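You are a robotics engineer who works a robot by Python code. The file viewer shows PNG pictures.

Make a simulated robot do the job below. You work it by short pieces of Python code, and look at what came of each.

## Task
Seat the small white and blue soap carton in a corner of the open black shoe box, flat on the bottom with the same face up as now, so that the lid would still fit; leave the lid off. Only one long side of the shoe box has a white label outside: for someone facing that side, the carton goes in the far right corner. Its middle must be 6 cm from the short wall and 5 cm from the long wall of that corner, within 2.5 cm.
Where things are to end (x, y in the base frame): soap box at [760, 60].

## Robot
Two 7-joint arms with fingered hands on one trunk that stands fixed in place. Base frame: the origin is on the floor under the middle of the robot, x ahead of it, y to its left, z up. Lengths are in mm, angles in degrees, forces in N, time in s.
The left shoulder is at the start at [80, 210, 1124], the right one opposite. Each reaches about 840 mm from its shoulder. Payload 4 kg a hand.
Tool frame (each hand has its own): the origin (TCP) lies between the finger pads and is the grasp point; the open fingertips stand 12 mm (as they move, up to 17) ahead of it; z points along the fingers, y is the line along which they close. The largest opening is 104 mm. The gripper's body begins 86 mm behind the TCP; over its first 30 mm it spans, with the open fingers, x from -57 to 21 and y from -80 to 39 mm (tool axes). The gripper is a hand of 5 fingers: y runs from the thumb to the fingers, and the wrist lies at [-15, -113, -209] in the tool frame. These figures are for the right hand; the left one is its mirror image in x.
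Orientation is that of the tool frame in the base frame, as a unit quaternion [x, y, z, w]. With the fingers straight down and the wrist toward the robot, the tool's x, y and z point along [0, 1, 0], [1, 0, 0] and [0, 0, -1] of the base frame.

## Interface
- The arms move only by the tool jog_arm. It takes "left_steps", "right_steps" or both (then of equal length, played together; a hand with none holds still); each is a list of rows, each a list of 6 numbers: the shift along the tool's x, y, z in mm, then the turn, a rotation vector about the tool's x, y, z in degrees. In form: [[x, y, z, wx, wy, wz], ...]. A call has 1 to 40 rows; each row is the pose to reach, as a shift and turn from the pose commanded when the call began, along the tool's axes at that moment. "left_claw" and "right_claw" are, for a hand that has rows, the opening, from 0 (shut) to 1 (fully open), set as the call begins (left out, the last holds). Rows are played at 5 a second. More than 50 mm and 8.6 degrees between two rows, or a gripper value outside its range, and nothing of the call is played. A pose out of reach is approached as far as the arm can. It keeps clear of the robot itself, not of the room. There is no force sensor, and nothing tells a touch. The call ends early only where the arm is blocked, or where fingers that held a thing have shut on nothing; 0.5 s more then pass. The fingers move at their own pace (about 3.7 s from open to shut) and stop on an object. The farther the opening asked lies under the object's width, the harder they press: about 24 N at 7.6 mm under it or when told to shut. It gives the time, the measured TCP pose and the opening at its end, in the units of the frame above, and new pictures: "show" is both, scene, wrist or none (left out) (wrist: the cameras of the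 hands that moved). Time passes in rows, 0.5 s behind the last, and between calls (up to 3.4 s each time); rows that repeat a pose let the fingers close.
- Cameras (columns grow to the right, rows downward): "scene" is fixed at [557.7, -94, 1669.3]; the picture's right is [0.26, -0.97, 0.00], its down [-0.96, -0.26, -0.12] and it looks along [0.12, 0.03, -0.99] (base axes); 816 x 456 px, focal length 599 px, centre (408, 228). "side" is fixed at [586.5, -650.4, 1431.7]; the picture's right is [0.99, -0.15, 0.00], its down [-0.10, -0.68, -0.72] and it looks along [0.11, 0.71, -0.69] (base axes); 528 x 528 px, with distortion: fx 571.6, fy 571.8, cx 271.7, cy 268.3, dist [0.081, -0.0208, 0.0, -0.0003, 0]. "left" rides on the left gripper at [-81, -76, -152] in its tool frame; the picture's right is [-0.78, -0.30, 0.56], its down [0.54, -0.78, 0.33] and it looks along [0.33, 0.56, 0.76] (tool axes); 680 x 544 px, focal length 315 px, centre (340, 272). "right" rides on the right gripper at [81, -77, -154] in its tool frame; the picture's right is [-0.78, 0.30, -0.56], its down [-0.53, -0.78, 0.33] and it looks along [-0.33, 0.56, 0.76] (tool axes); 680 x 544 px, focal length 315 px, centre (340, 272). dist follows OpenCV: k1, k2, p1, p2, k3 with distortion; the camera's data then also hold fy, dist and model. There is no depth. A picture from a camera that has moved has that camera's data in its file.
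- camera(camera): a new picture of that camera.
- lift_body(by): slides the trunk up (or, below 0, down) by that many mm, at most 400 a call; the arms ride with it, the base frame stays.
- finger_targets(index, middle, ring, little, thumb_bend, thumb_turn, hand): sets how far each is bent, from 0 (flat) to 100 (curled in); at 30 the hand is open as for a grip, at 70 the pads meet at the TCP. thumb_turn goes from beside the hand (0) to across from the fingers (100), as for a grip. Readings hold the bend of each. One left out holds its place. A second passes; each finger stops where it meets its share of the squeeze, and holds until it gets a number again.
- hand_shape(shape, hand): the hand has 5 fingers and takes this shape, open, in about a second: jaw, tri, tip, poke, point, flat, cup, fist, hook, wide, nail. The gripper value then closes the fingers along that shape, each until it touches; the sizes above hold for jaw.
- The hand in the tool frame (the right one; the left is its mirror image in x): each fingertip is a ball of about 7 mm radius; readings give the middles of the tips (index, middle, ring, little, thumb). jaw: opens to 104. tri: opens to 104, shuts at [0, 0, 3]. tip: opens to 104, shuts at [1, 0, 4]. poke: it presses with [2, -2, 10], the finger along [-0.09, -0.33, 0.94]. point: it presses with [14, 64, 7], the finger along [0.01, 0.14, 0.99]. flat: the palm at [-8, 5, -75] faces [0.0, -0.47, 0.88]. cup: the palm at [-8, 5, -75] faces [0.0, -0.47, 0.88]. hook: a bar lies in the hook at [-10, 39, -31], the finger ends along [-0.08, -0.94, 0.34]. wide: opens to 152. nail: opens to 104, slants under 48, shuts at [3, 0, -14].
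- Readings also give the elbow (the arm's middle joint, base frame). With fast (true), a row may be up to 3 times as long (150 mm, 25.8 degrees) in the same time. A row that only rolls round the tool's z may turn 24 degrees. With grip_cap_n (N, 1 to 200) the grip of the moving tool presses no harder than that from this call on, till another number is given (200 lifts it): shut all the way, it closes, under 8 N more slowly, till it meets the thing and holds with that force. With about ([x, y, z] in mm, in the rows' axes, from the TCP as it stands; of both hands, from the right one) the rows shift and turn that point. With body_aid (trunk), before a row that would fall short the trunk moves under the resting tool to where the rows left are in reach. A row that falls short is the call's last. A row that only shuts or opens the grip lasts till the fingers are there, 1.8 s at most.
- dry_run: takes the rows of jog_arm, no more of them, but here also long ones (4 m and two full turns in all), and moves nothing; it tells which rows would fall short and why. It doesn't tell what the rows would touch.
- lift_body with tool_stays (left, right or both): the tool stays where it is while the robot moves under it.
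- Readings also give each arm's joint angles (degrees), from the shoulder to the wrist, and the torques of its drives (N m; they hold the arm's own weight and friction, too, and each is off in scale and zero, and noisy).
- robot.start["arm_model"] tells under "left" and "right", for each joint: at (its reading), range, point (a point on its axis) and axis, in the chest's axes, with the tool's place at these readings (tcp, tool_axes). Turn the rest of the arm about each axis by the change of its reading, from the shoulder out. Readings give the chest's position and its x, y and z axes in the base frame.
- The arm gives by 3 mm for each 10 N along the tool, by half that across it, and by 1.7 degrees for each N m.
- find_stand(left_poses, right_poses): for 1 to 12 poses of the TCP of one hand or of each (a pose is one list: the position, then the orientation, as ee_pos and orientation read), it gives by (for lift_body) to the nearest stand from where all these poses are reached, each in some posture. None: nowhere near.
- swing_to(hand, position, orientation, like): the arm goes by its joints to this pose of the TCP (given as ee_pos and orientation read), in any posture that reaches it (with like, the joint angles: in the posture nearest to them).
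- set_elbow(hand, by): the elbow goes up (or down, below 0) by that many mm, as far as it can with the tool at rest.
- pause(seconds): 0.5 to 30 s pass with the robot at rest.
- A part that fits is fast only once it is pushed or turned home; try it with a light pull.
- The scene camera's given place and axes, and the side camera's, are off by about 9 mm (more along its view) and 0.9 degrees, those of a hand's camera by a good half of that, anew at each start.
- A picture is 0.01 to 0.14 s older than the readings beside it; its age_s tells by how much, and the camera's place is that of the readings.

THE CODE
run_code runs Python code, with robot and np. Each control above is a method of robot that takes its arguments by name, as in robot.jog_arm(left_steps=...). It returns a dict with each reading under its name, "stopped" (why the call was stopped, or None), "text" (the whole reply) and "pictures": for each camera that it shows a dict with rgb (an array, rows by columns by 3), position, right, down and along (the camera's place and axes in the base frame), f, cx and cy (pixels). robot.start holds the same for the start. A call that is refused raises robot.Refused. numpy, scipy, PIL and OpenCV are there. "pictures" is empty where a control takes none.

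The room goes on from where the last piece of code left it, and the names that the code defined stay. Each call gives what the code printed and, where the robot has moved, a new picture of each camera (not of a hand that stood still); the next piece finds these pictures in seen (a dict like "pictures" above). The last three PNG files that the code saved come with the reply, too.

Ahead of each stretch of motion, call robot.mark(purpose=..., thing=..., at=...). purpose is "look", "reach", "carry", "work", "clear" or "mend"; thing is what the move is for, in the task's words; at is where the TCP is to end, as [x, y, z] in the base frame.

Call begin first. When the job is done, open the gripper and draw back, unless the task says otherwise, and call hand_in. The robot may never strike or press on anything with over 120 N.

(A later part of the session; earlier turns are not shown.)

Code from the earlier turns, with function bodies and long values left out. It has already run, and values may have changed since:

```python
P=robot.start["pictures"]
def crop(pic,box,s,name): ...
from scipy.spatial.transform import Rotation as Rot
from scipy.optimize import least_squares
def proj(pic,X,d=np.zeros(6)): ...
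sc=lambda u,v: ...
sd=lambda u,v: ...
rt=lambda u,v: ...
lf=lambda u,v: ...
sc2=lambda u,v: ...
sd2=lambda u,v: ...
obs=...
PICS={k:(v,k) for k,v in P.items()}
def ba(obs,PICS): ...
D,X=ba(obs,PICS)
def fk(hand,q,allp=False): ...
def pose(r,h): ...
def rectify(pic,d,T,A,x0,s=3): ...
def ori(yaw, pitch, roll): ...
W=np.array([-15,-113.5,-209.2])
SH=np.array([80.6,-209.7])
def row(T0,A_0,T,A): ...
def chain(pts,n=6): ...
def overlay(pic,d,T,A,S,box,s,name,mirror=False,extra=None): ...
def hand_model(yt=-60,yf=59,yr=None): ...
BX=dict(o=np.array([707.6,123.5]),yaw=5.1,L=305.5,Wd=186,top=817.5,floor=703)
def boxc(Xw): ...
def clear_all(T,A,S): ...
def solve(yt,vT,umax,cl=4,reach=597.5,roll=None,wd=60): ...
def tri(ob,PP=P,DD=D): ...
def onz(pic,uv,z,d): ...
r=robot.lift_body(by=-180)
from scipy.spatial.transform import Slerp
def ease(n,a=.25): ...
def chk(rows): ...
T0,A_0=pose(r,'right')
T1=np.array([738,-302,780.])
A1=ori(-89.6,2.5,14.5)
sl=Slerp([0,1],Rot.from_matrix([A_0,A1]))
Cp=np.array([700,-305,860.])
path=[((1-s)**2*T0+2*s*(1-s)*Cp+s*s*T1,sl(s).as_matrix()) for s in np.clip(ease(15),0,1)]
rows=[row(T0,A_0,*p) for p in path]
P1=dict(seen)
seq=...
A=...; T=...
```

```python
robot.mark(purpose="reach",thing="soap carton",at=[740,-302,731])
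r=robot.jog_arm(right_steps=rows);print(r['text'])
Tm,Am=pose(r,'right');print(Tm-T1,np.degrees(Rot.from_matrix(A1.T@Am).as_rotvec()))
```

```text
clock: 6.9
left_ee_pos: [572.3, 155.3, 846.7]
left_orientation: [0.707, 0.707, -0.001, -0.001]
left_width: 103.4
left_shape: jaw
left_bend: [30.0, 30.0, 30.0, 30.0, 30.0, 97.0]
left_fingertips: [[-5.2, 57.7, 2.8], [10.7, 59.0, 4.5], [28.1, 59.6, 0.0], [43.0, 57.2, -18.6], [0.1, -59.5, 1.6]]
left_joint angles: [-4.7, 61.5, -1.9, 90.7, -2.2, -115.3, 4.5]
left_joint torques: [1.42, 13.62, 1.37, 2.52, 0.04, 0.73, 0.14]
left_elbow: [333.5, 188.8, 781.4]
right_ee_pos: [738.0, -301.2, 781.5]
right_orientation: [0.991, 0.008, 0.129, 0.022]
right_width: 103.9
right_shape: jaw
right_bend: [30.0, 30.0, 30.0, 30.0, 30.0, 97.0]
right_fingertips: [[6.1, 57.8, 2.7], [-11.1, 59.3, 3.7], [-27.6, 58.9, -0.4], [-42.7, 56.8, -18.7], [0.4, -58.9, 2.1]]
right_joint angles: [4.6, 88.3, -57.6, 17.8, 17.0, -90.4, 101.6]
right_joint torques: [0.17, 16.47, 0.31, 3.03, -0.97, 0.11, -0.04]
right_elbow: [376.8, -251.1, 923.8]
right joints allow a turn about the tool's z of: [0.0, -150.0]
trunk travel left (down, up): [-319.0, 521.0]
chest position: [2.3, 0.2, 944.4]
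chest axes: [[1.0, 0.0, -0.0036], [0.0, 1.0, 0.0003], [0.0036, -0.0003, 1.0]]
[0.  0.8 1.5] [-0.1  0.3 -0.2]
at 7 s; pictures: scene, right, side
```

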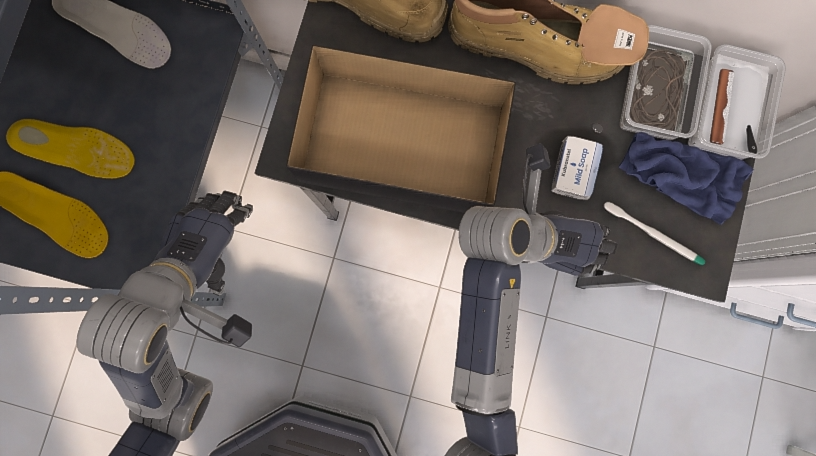

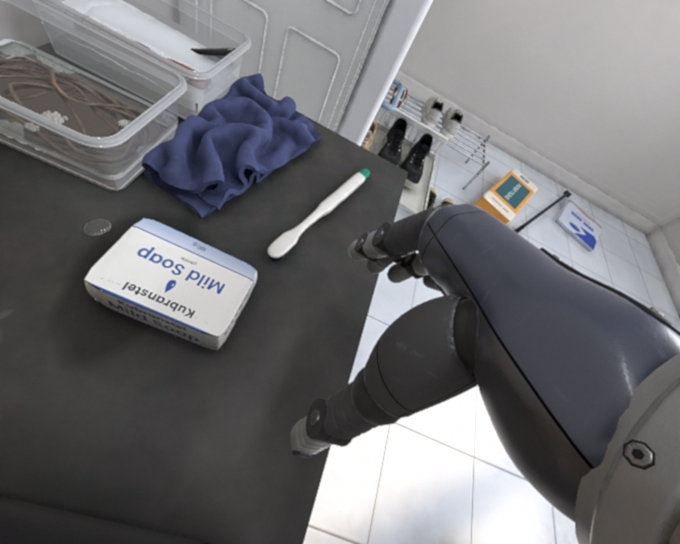

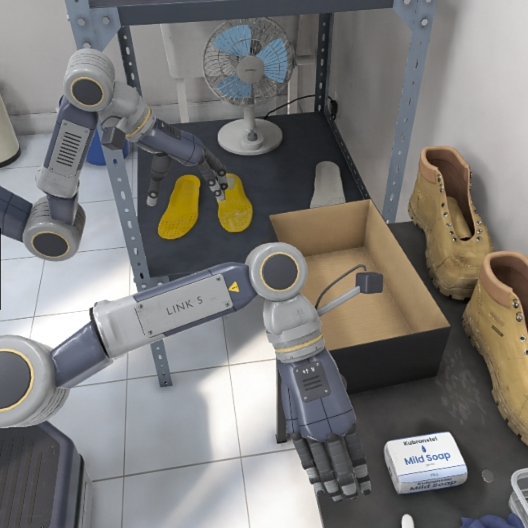

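```python
P2=dict(seen);r2=r
c=robot.camera(camera='scene');pc=c['pictures']['scene']
print('change',np.abs(pc['rgb'][125:210,545:610].astype(int)-P2['scene']['rgb'][125:210,545:610]).mean())
crop(P2['scene'],(525,120,635,220),9,'a.png')
crop(P2['side'],(365,410,485,510),9,'b.png')
crop(P2['right'],(70,200,290,365),5,'c.png')
```

```text
change 0.8031975867269985
at 7 s; pictures: a.png, b.png, c.png
```

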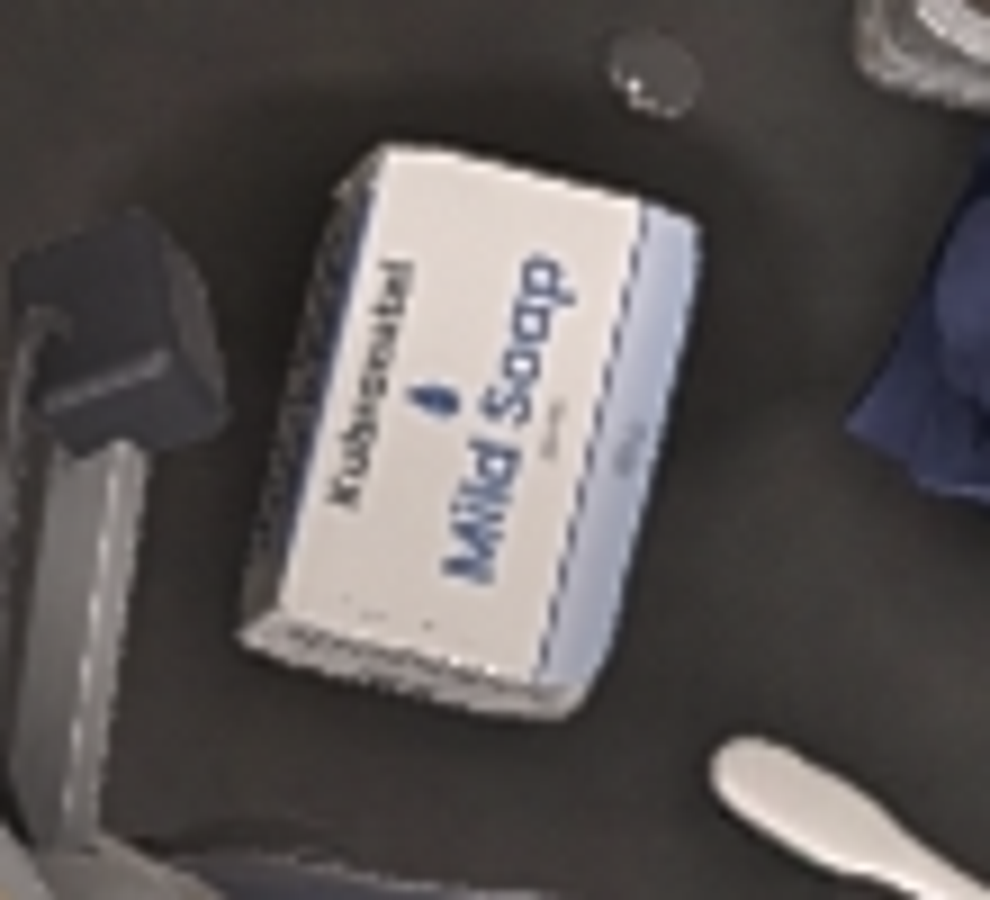

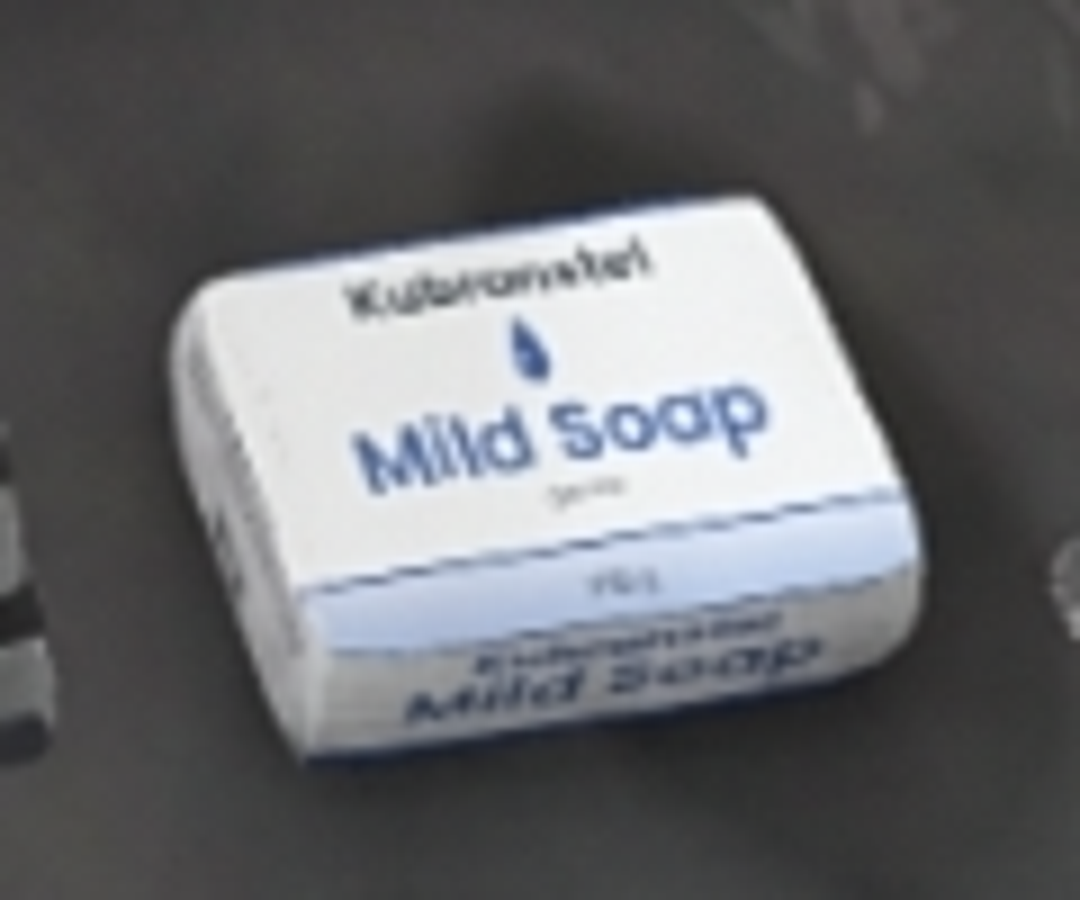

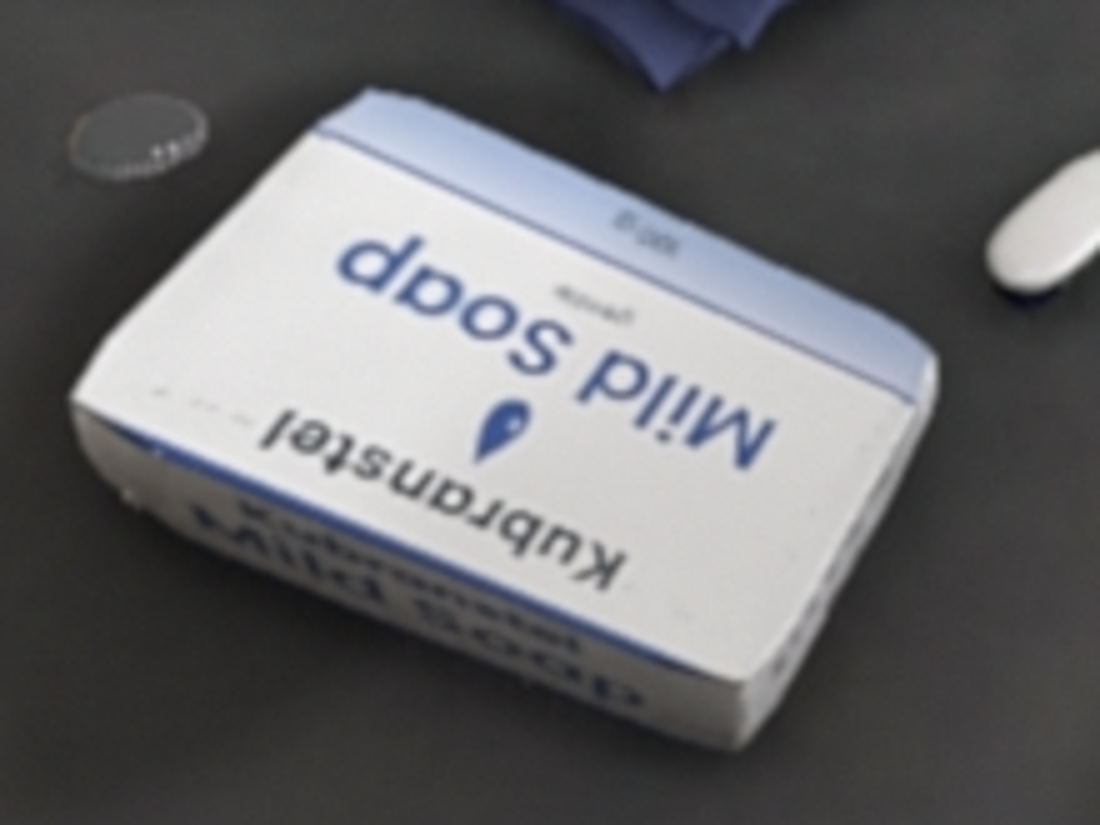

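```python
PICS.update({'r1':(P1['right'],'right'),'l1':(P1['left'],'left'),'r2':(P2['right'],'right')})
r1_=lambda u,v:('r1',np.array([u/5+230,v/5+20]));l1_=lambda u,v:('l1',np.array([u/3+260,v/3]))
r2_=lambda u,v:('r2',np.array([u/5+70,v/5+200]))
sc3=lambda u,v:('scene',np.array([u/9+525,v/9+120]));sd3=lambda u,v:('side',np.array([u/9+365,v/9+410]))
obs['NL'].append(l1_(231,564));obs['FL'].append(l1_(68,313));obs['NLb'].append(l1_(394,716));obs['NRb']+=[l1_(1186,84),r1_(163,793)]
obs['NR'].append(r1_(347,502));obs['FR'].append(r1_(552,122))
obs['drop'].append(r1_(556,913));obs['bl1'].append(r1_(672,879));obs['bl2'].append(r1_(586,1080));obs['c1'].append(r1_(550,783));obs['c2'].append(r1_(456,970))
obs['drop2']=[sc3(436,402),sd3(530,355),r2_(503,427)]
obs['bl1n']=[sc3(645,203),sd3(903,492),r2_(314,129)]
obs['bl2n']=[sc3(538,682),sd3(298,594),r2_(916,403)]
obs['c2n']=[sc3(280,607),sd3(205,283),r2_(745,682)]
obs['o']=[sc3(517,357),sd3(643,428),r2_(472,316)]
obs['botn']=[sc3(238,637),r2_(738,752)]
obs['tc']=[('side',np.array([260,239])),('scene',np.array([255,172])),('left',np.array([402,311])),l1_(250,836)]
obs['wet']=[sc3(655,73),r2_(138,137),r1_(716,720),rt(1295,838)]
obs['tb']=[('scene',np.array([700,260.5])),('r2',np.array([365,174])),('right',np.array([375,316]))]
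def ba(obs,PICS):
    names=list(obs);cams=['scene','side','right','left']
    sig={'scene':[5,5,8,.5,.5,.5],'side':[5,5,8,.5,.5,.5],'right':[3,3,5,.3,.3,.3],'left':[3,3,5,.3,.3,.3]}
    def res(p):
        D={c:p[6*i:6*i+6] for i,c in enumerate(cams)};X=p[24:].reshape(-1,3);r=[]
        for c in cams:r+=list(D[c]/sig[c])
        for n,x in zip(names,X):
            for c,uv in obs[n]: r+=list((proj(PICS[c][0],x,D[PICS[c][1]])[0]-uv)/0.6)
        for c,uv,x,sg in KNOWN: r+=list((proj(PICS[c][0],x,D[PICS[c][1]])[0]-uv)/sg)
        return np.array(r)
    s=least_squares(res,np.r_[np.zeros(24),np.tile([800,-290,720.],len(names))])
    D={c:s.x[6*i:6*i+6] for i,c in enumerate(cams)}
    print('rms',np.sqrt(np.mean(s.fun[24:]**2))*.6,np.abs(s.fun[24:]).max()*.6)
    return D,dict(zip(names,s.x[24:].reshape(-1,3)))
KNOWN=[]
D,X=ba(obs,PICS)
for k in D:print(k,D[k])
for k in X:print(k,X[k])
crop(P2['side'],(230,230,400,510),4,'a.png')
overlay(P2['side'],D['side'],Tm,Am,hand_model(),(230,230,400,510),4,'a.png')
tips=np.c_[np.array(r['right_fingertips']),np.full(5,7.)]
overlay(P2['right'],D['right'],Tm,Am,tips,(260,200,480,480),4,'b.png')
overlay(P2['side'],D['side'],Tm,Am,tips,(280,420,400,510),8,'c.png')
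```

```text
rms 0.37650604206460475 1.6541230813291463
scene [ 2.8 -3.1 -4.7 -0.2 -0.3  0.6]
side [ 0.5 -1.6  0.2 -0.  -0.3 -0.4]
right [-1.7  4.2  5.9 -0.1  0.1 -0.1]
left [  2.7  -1.8 -15.9   0.1  -0.4  -0.5]
NL [707.1 120.9 813.9]
FL [893.  138.  813.5]
FR [ 917.8 -168.2  816.8]
NR [ 732.8 -184.2  815. ]
NRb [ 732.  -185.4  699.4]
FLi [892.7 136.3 701.3]
FRi [ 916.  -166.4  707.5]
NLb [706.1 121.9 699.4]
drop [ 756.  -294.   732.8]
bl1 [ 800.7 -323.   733. ]
bl2 [ 711.  -323.2  731.3]
c1 [ 799.  -274.9  732.8]
c2 [ 713.  -275.   733.2]
drop2 [ 845.7 -299.7  733. ]
bl1n [ 890.9 -327.5  732.8]
bl2n [ 801.4 -329.2  732.5]
c2n [ 802.  -281.9  733.8]
o [ 858.2 -312.4  732.1]
botn [ 801.3 -281.1  707. ]
tc [701.4 199.8 694.7]
wet [ 927.5 -331.2  699.2]
tb [ 755.2 -541.3  705.2]
at 7 s; pictures: a.png, b.png, c.png
```

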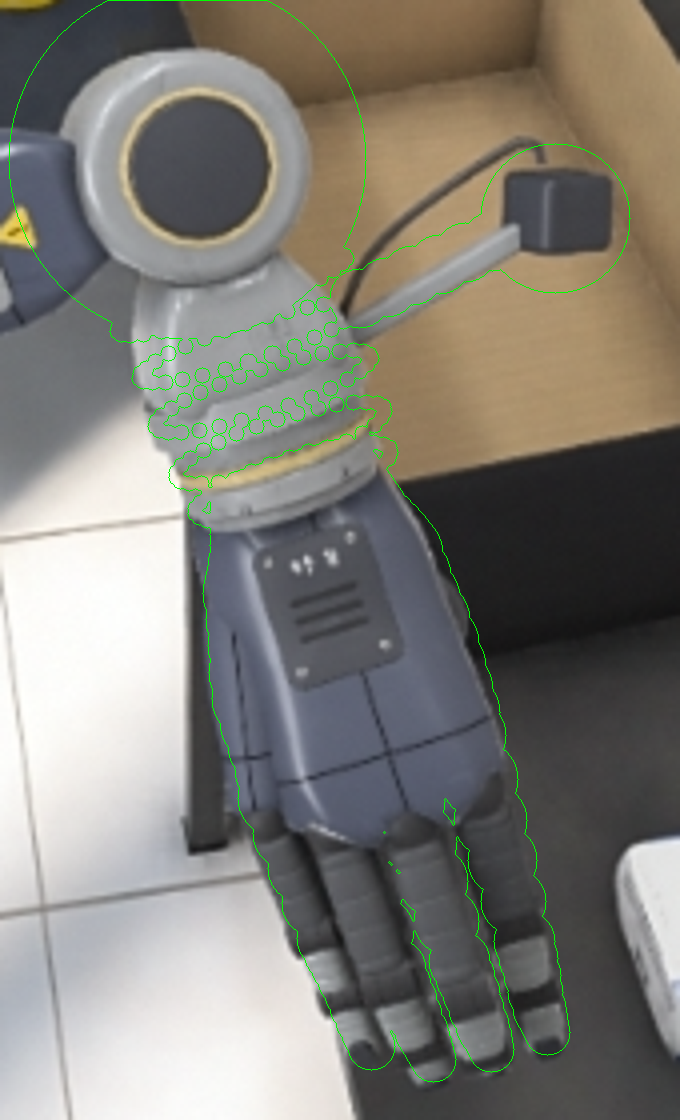

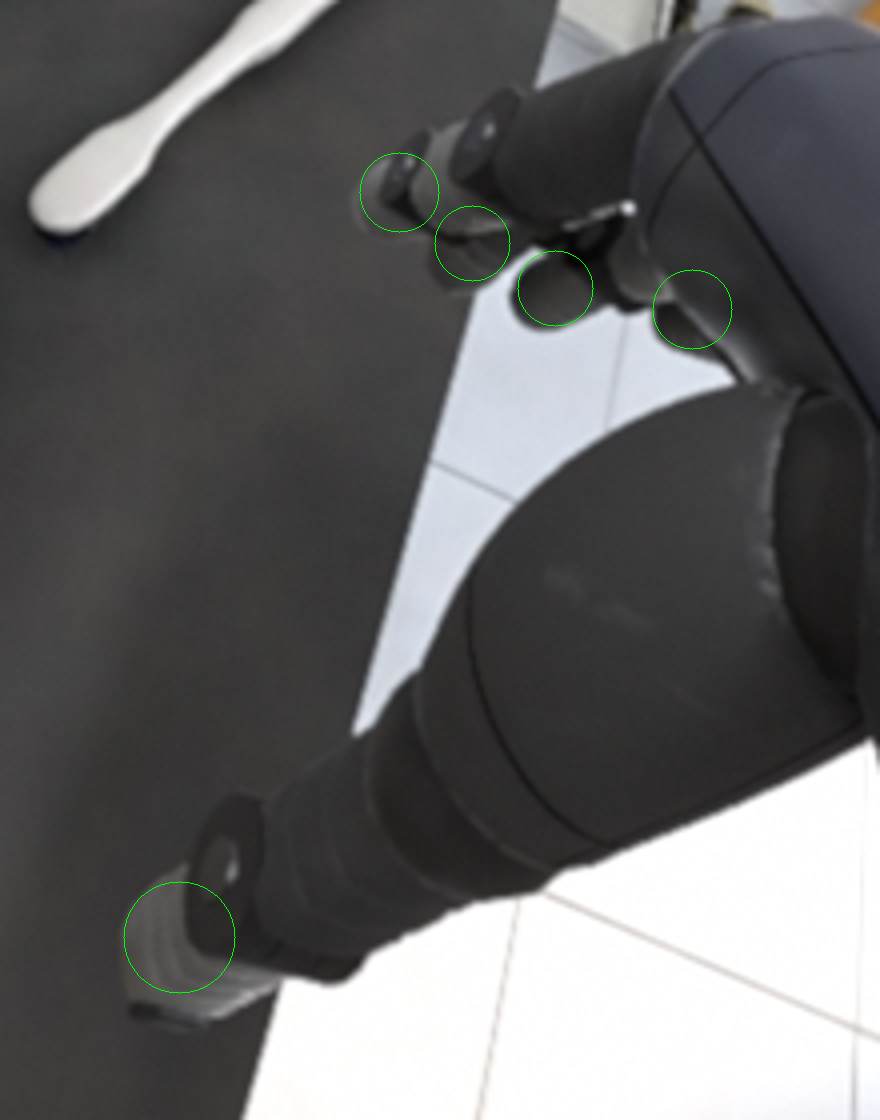

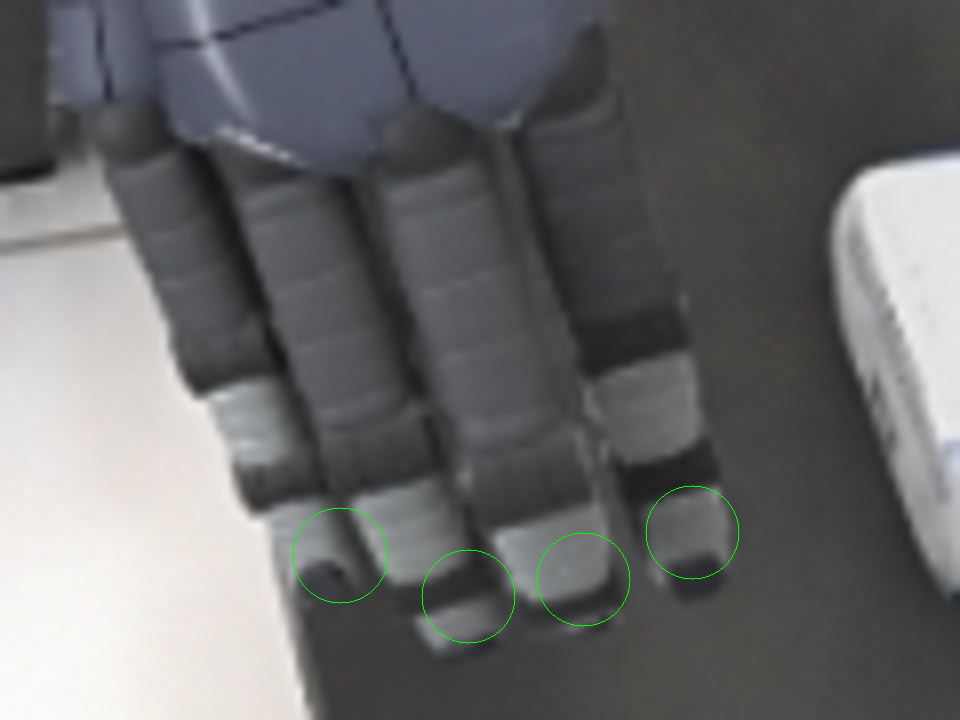

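```python
for uv,z in [((990,255),712),((1010,293),710),((1050,288),710),((1095,150),712)]:
    print('brush',onz(P2['right'],r2_(*uv)[1],z,D['right']))
for uv,z in [((370,88),731),((420,98),731),((660,202),731),((890,318),731),((936,355),729),((72,400),731),((160,462),731),((420,567),731),((660,665),731),((745,682),731),((440,655),701),((200,555),701)]:
    print(uv,onz(P2['right'],r2_(*uv)[1],z,D['right']))
for uv,z in [((700,230),730),((665,440),730),((610,660),730),((275,440),702),((322,400),731)]:
    print('sc',uv,onz(P2['scene'],sc3(*uv)[1],z,D['scene']))
for uv,z in [((600,728),700.5),((600,642),731),((480,232),731)]:
    print('sd',uv,onz(P2['side'],sd3(*uv)[1],z,D['side']))
robot.mark(purpose="reach",thing="soap carton",at=[820,-318,730])
r=robot.finger_targets(hand='right',index=47,middle=47,ring=95,little=95,thumb_bend=35)
def show(r):
    for k in ['stopped','clock','right_ee_pos','right_width','right_bend','right_fingertips','right_joint angles','right_joint torques','chest position']:print(k,r.get(k))
show(r)
```

```text
brush [ 806.2 -372.4  712. ]
brush [ 800.3 -368.5  710. ]
brush [ 794.8 -373.1  710. ]
brush [ 799.7 -403.7  712. ]
(370, 88) [ 890.5 -338.2  731. ]
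(420, 98) [ 884.4 -340.3  731. ]
(660, 202) [ 848.6 -342.   731. ]
(890, 318) [ 811.5 -341.1  731. ]
(936, 355) [ 803.1 -340.   729. ]
(72, 400) [ 888.7 -280.9  731. ]
(160, 462) [ 875.9 -278.3  731. ]
(420, 567) [ 843.7 -279.4  731. ]
(660, 665) [ 812.5 -280.4  731. ]
(745, 682) [ 802.3 -282.8  731. ]
(440, 655) [ 843.9 -278.6  701. ]
(200, 555) [ 877.7 -278.   701. ]
sc (700, 230) [ 890.1 -339.   730. ]
sc (665, 440) [ 850.8 -341.7  730. ]
sc (610, 660) [ 809.2 -341.4  730. ]
sc (275, 440) [ 840.  -279.6  702. ]
sc (322, 400) [ 841.  -280.5  731. ]
sd (600, 728) [ 847.2 -340.1  700.5]
sd (600, 642) [ 840.9 -341.4  731. ]
sd (480, 232) [ 846.5 -278.6  731. ]
stopped None
clock 8.2
right_ee_pos [738.0, -301.4, 781.3]
right_width 90.1
right_bend [35.0, 47.0, 69.0, 64.0, 35.0, 97.0]
right_fingertips [[7.2, 51.3, 4.8], [-11.1, 37.2, 4.1], [-27.8, 11.3, -2.8], [-42.9, 13.2, -8.4], [0.3, -53.9, 2.9]]
right_joint angles [4.6, 88.3, -57.6, 17.7, 17.0, -90.4, 101.6]
right_joint torques [0.3, 17.1, 0.59, 3.26, -0.99, 0.17, -0.06]
chest position [2.3, 0.3, 944.4]
at 8 s; pictures: scene, right, side
```

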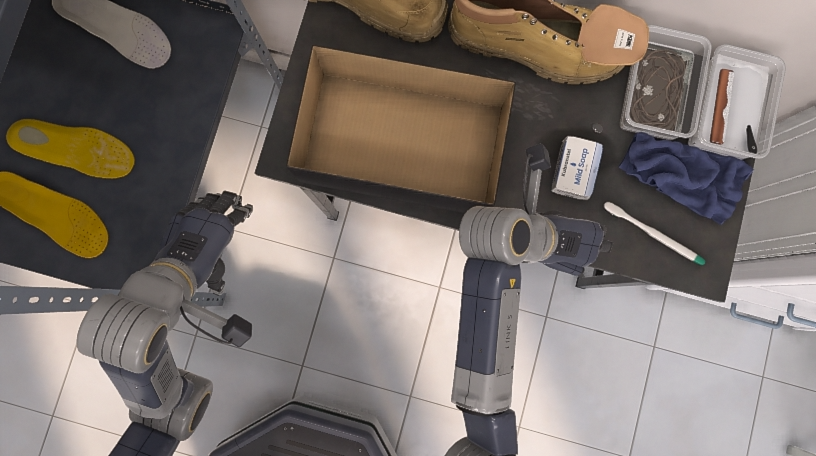

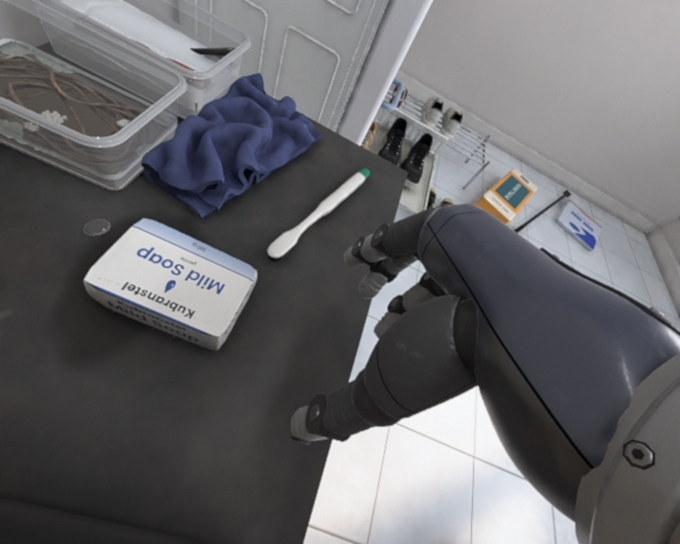

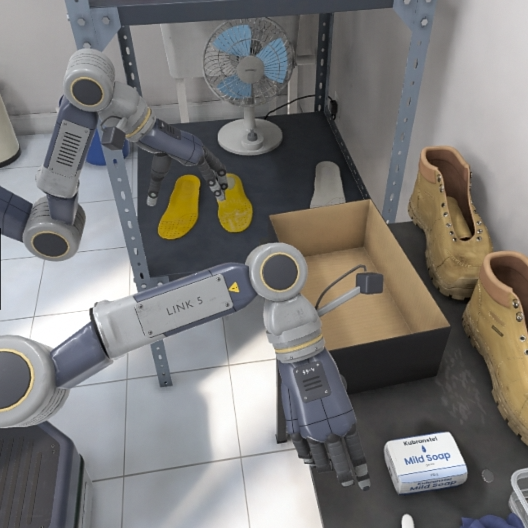

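```python
print(r['text'])
c=robot.camera(camera='right');print(c['text'])
Tm,Am=pose(r,'right')
d=robot.dry_run(right_steps=[[0,0,0,0,0,0]]);print(d['text'])
ft=np.array(d['right fingertips at the last pose, as now bent (base frame)']);print((ft-Tm)@Am)
tips=np.c_[np.array(r['right_fingertips']),np.full(5,7.)]
overlay(c['pictures']['right'],D['right'],Tm,Am,tips,(260,200,480,480),4,'b.png')
overlay(seen['side'],D['side'],Tm,Am,tips,(280,400,400,510),8,'c.png')
```

```text
clock: 8.2
left_ee_pos: [572.3, 155.3, 846.6]
left_orientation: [0.707, 0.707, -0.001, -0.001]
left_width: 103.4
left_shape: jaw
left_bend: [30.0, 30.0, 30.0, 30.0, 30.0, 97.0]
left_fingertips: [[-5.2, 57.7, 2.8], [10.7, 59.0, 4.5], [28.1, 59.6, 0.0], [43.0, 57.2, -18.6], [0.1, -59.5, 1.6]]
left_joint angles: [-4.7, 61.5, -1.9, 90.7, -2.2, -115.3, 4.5]
left_joint torques: [0.96, 13.94, 0.68, 2.89, 0.04, 0.77, 0.13]
left_elbow: [333.5, 188.8, 781.4]
right_ee_pos: [738.0, -301.4, 781.3]
right_orientation: [0.991, 0.008, 0.129, 0.022]
right_width: 90.1
right_shape: fingers
right_bend: [35.0, 47.0, 69.0, 64.0, 35.0, 97.0]
right_fingertips: [[7.2, 51.3, 4.8], [-11.1, 37.2, 4.1], [-27.8, 11.3, -2.8], [-42.9, 13.2, -8.4], [0.3, -53.9, 2.9]]
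right_joint angles: [4.6, 88.3, -57.6, 17.7, 17.0, -90.4, 101.6]
right_joint torques: [0.3, 17.1, 0.59, 3.26, -0.99, 0.17, -0.06]
right_elbow: [376.8, -251.1, 923.8]
trunk travel left (down, up): [-319.0, 521.0]
chest position: [2.3, 0.3, 944.4]
chest axes: [[1.0, 0.0, -0.0036], [0.0, 1.0, 0.0002], [0.0036, -0.0002, 1.0]]
taken
every row is in reach
right fingertips at the last pose, as now bent (base frame): [[747.0, -353.0, 779.0], [729.0, -339.0, 775.0], [711.0, -313.0, 776.0], [695.0, -316.0, 779.0], [740.0, -248.0, 775.0]]
[[  7.   51.5   6.7]
 [-11.1  37.2   5.3]
 [-27.7  11.1  -1.3]
 [-42.5  14.   -8.2]
 [  1.5 -53.6   4.4]]
at 8 s; pictures: scene, side, b.png, c.png
```

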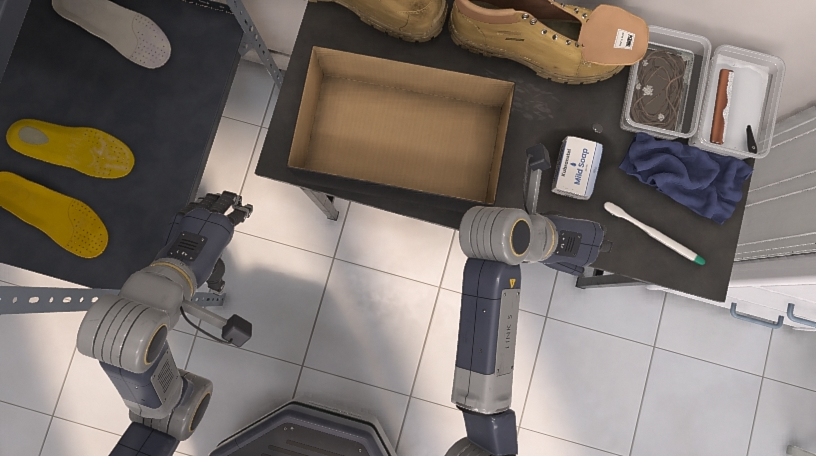

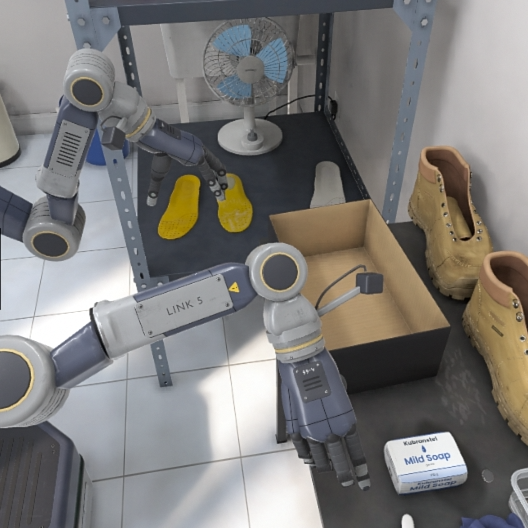

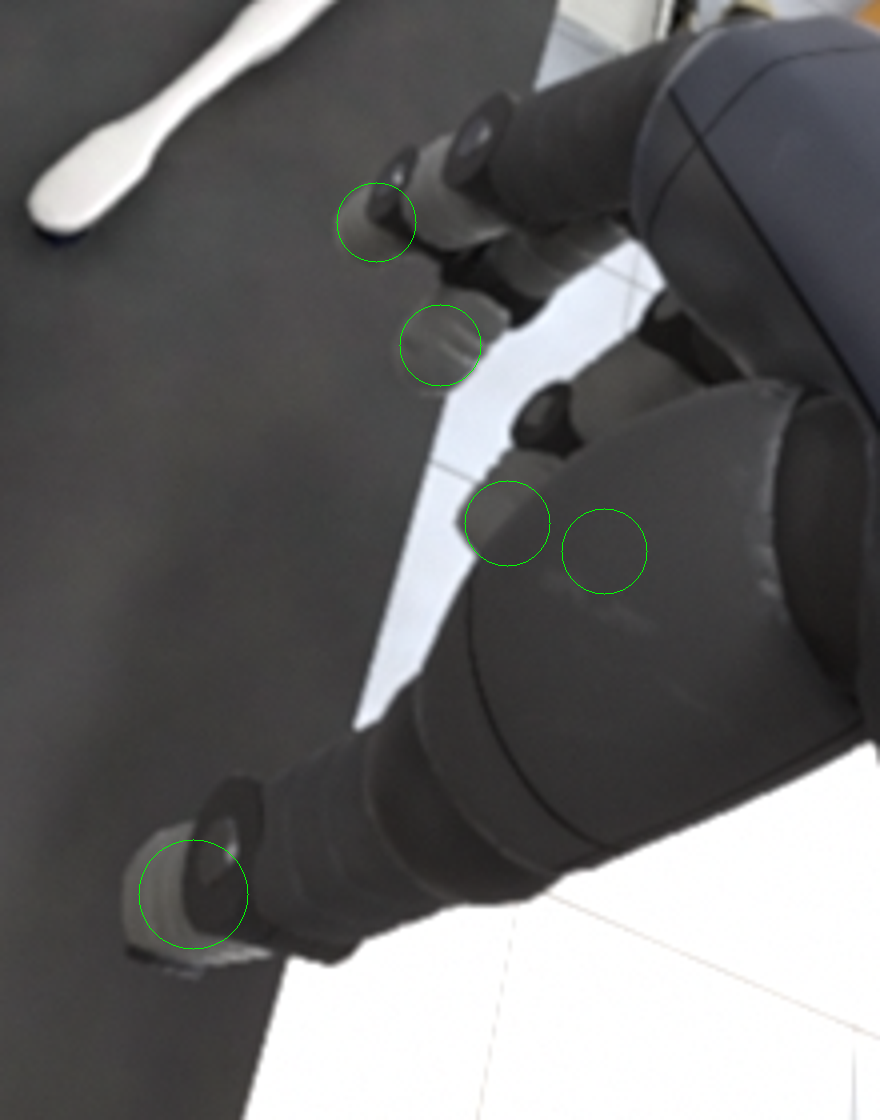

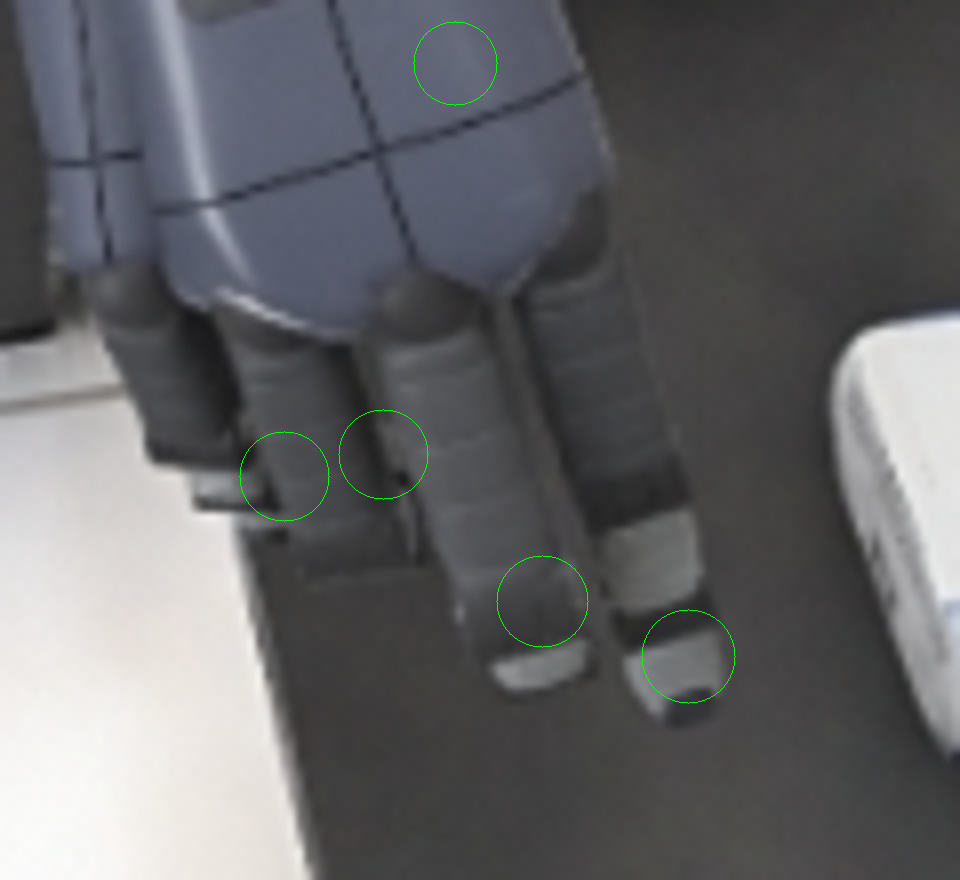

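```python
r=robot.finger_targets(hand='right',index=46,ring=95,little=95);show(r)
```

```text
stopped None
clock 9.5
right_ee_pos [738.0, -301.4, 781.3]
right_width 77.1
right_bend [46.0, 47.0, 87.0, 79.0, 35.0, 97.0]
right_fingertips [[6.0, 37.5, 4.3], [-11.1, 37.2, 4.1], [-23.2, -20.9, -33.1], [-33.6, -12.1, -21.8], [0.3, -53.9, 2.9]]
right_joint angles [4.6, 88.3, -57.6, 17.7, 17.0, -90.4, 101.6]
right_joint torques [0.02, 17.0, 0.53, 2.78, -0.96, 0.13, -0.08]
chest position [2.3, 0.3, 944.4]
at 9 s; pictures: scene, right, side
```

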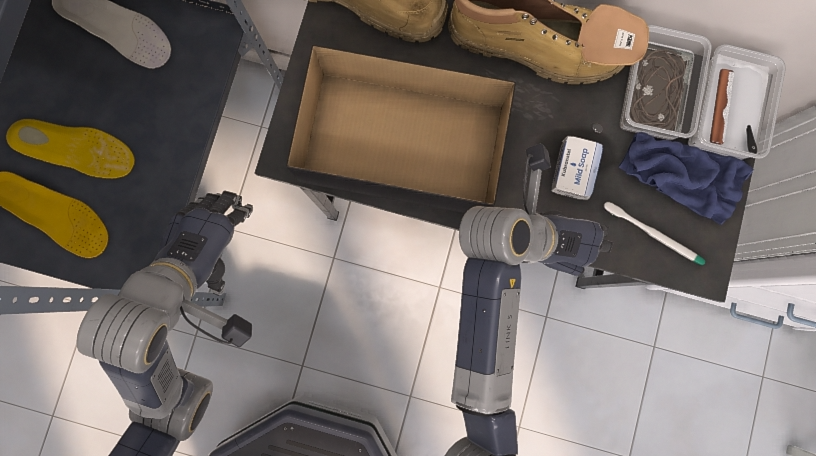

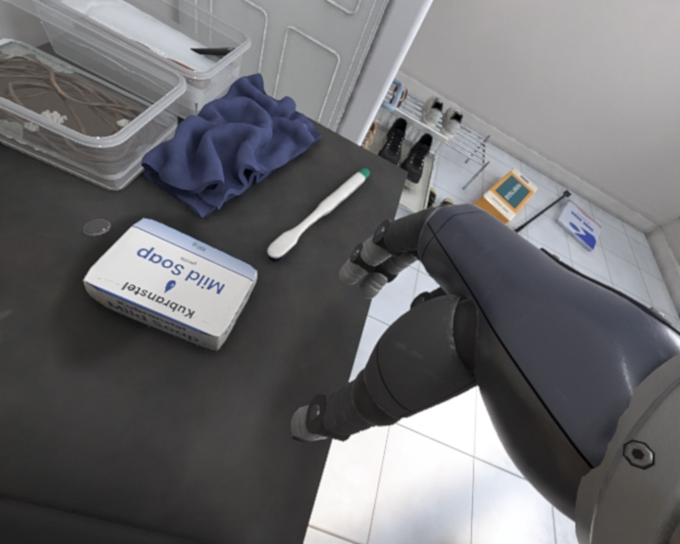

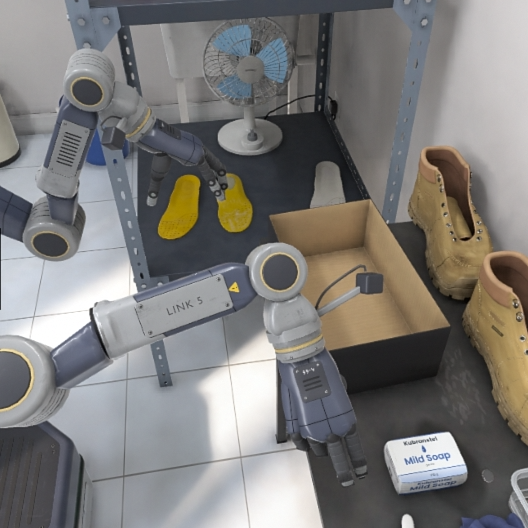

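```python
SH3=np.array([78.9,-209.2,945.2]);SH=SH3[:2]
BX.update(o=np.array([706.8,121.5]),yaw=4.9,top=815,floor=701.5)
def reach(T,A): return np.linalg.norm(T+A@W-SH3)
th=np.array([.3,-45,3.]);ix=np.array([6,29,4.3]);mid=(th+ix)/2;axp=(ix-th)/np.linalg.norm(ix-th)
Af=ori(-90.5,1.0,14.5)
def piv(M,ang):
    A=Af@Rot.from_rotvec(axp*np.radians(ang)).as_matrix();return np.array(M)-A@mid,A
Ms=np.array([827,-310.6,724.6])
for a in [24,26,28,30,32]:
    T,A=piv(Ms,a);print(a,T,reach(T,A),clear_all(T,A,hand_model(-54,37)).min())
for x in [738,741,744]:print(x,reach(*piv([x,-310.6,724.6],0)))
Tg,Ag=piv(Ms,28)
print(np.array(r['right_fingertips'])@Ag.T+Tg)
Tc,Ac=pose(r,'right')
sl=Slerp([0,1],Rot.from_matrix([Ac,Ag]));Cp=np.array([800,Tg[1]-1,778.])
Tpre=Tg+np.array([0,0,0])
path=[((1-s)**2*Tc+2*s*(1-s)*Cp+s*s*Tpre,sl(1-(1-s)**1.6).as_matrix()) for s in np.clip(ease(10),0,1)]
for T,A in path:
    f=np.array(r['right_fingertips'])@A.T+T
    print(T,round(reach(T,A),1),f[1],f[4])
rows=[row(Tc,Ac,*p) for p in path];print(chk(rows));print(robot.dry_run(right_steps=rows)['text'])
```

```text
24 [ 822.3 -318.6  725.4] 605.0553947476665 32.25806407569368
26 [ 822.2 -318.6  725.2] 600.1787873820856 32.53913563529038
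28 [ 822.2 -318.6  725. ] 595.5509992992132 33.236681956373054
30 [ 822.2 -318.6  724.8] 591.1835758557803 33.74103219474311
32 [ 822.2 -318.6  724.6] 587.0877057671513 34.8846992017729
738 589.6180790282237
741 592.6159050637357
744 595.6137529910542
[[ 829.6 -356.1  725.2]
 [ 816.9 -355.6  713.8]
 [ 782.7 -298.   734.2]
 [ 782.7 -306.5  718.7]
 [ 824.3 -264.7  724.1]]
[ 741.3 -302.4  781.1] 590.5 [ 732.1 -339.9  775.7] [ 741.9 -248.6  776.1]
[ 750.8 -305.1  780. ] 588.4 [ 741.9 -342.6  773.8] [ 751.7 -251.3  775.5]
[ 764.8 -308.9  777.1] 585.8 [ 756.5 -346.3  769.6] [ 766.  -255.   773.3]
[ 778.1 -312.2  772.2] 584.2 [ 770.5 -349.5  763.7] [ 779.7 -258.3  769.1]
[ 790.1 -314.8  765.6] 583.8 [ 783.1 -352.   756.2] [ 791.9 -260.9  763.2]
[ 800.6 -316.8  757.2] 584.8 [ 794.2 -353.9  747. ] [ 802.5 -262.9  755.4]
[ 809.7 -318.   747. ] 587.2 [ 803.8 -355.1  736.3] [ 811.7 -264.1  745.7]
[ 817.  -318.6  735.8] 590.9 [ 811.5 -355.6  724.7] [ 819.1 -264.7  734.7]
[ 821.  -318.7  727.8] 594.2 [ 815.6 -355.7  716.6] [ 823.1 -264.7  726.9]
[ 822.2 -318.6  725. ] 595.6 [ 816.9 -355.6  713.8] [ 824.3 -264.7  724.1]
(np.float64(14.799385472963774), np.float64(5.04426939808014))
every row is in reach
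right fingertips at the last pose, as now bent (base frame): [[830.0, -357.0, 724.0], [817.0, -356.0, 712.0], [783.0, -299.0, 734.0], [782.0, -307.0, 718.0], [825.0, -265.0, 723.0]]
at 9 s; pictures: scene, side
```

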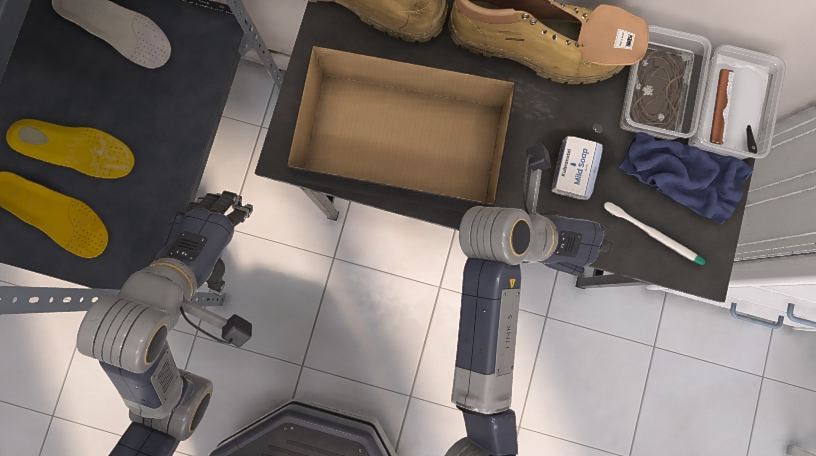

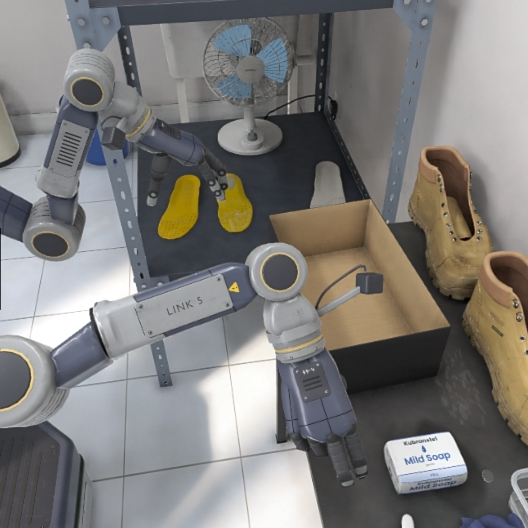

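```python
Ms=np.array([827,-309.2,724.8]);Tg,Ag=piv(Ms,28)
sl=Slerp([0,1],Rot.from_matrix([Ac,Ag]));Cp=np.array([803,Tg[1]-1,778.])
path=[((1-s)**2*Tc+2*s*(1-s)*Cp+s*s*Tg,sl(1-(1-s)**1.6).as_matrix()) for s in np.clip(ease(10),0,1)]
robot.mark(purpose="reach",thing="soap carton",at=[float(v) for v in Tg.round()])
r=robot.jog_arm(right_steps=[row(Tc,Ac,*p) for p in path],grip_cap_n=10);show(r)
Tm,Am=pose(r,'right');print(Tm-Tg,np.degrees(Rot.from_matrix(Ag.T@Am).as_rotvec()))
```

```text
stopped None
clock 12.0
right_ee_pos [822.2, -318.3, 723.9]
right_width 77.2
right_bend [46.0, 47.0, 93.0, 84.0, 35.0, 97.0]
right_fingertips [[6.0, 37.5, 4.3], [-11.1, 37.2, 4.1], [-24.3, -17.2, -51.0], [-32.5, -16.4, -35.2], [0.3, -53.9, 2.9]]
right_joint angles [5.5, 79.5, -58.6, 13.5, 8.8, -59.6, 126.4]
right_joint torques [0.24, 17.34, 0.42, 3.76, -0.97, 0.27, -0.05]
chest position [2.4, 0.3, 944.4]
[-0.  -1.1 -1.3] [ 0.  -0.2 -0.1]
at 12 s; pictures: scene, right, side
```

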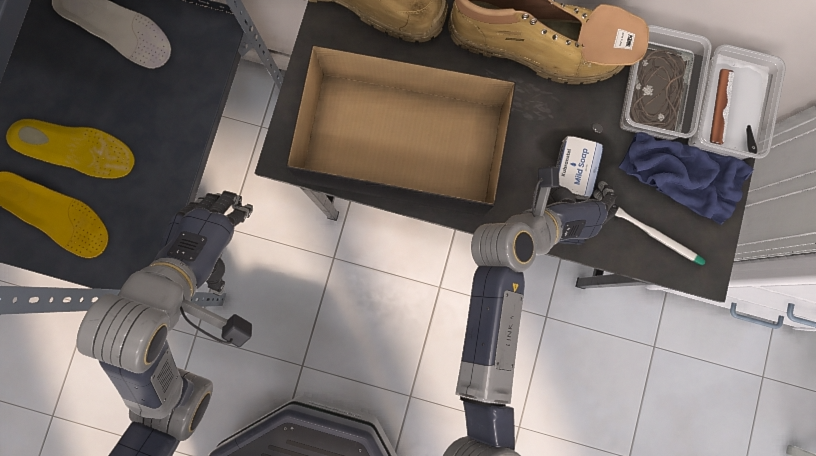

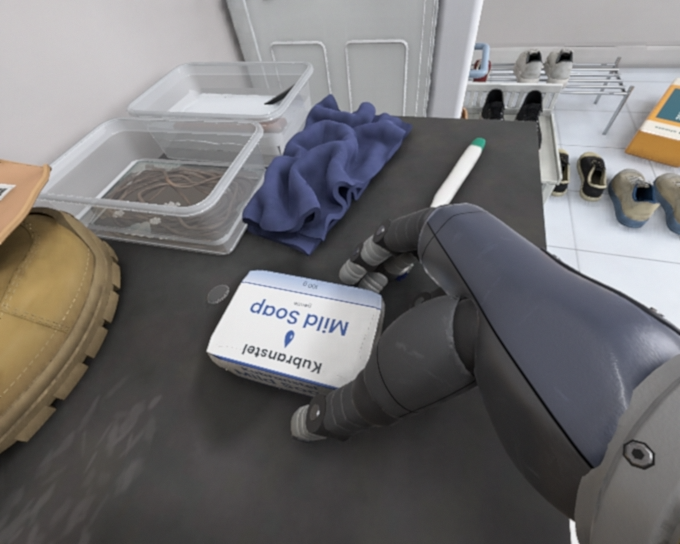

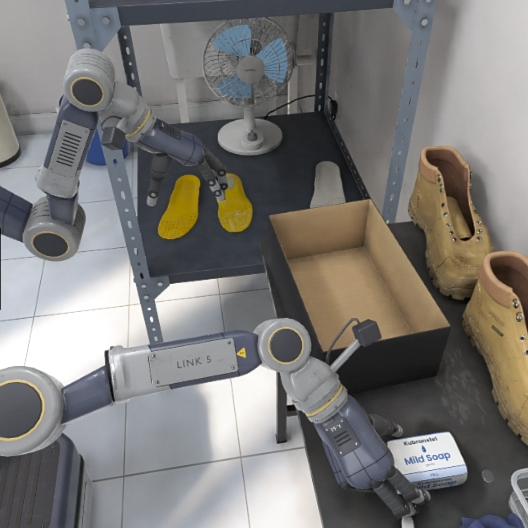

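```python
P3=dict(seen);r3=r
crop(P3['right'],(190,240,420,450),5,'a.png')
tips=np.c_[np.array(r['right_fingertips']),np.full(5,7.)]
overlay(P3['side'],D['side'],Tm,Am,tips,(350,400,480,528),8,'b.png')
for k in ['drop2','bl1n','bl2n','o','wet']:print(k,(proj(P3['right'],X[k],D['right'])[0]-[190,240])*5)
```

```text
drop2 [502.8 474.3]
bl1n [261.6 196.7]
bl2n [963.8 329.1]
o [448.  354.9]
wet [143.3 261.1]
at 12 s; pictures: a.png, b.png
```

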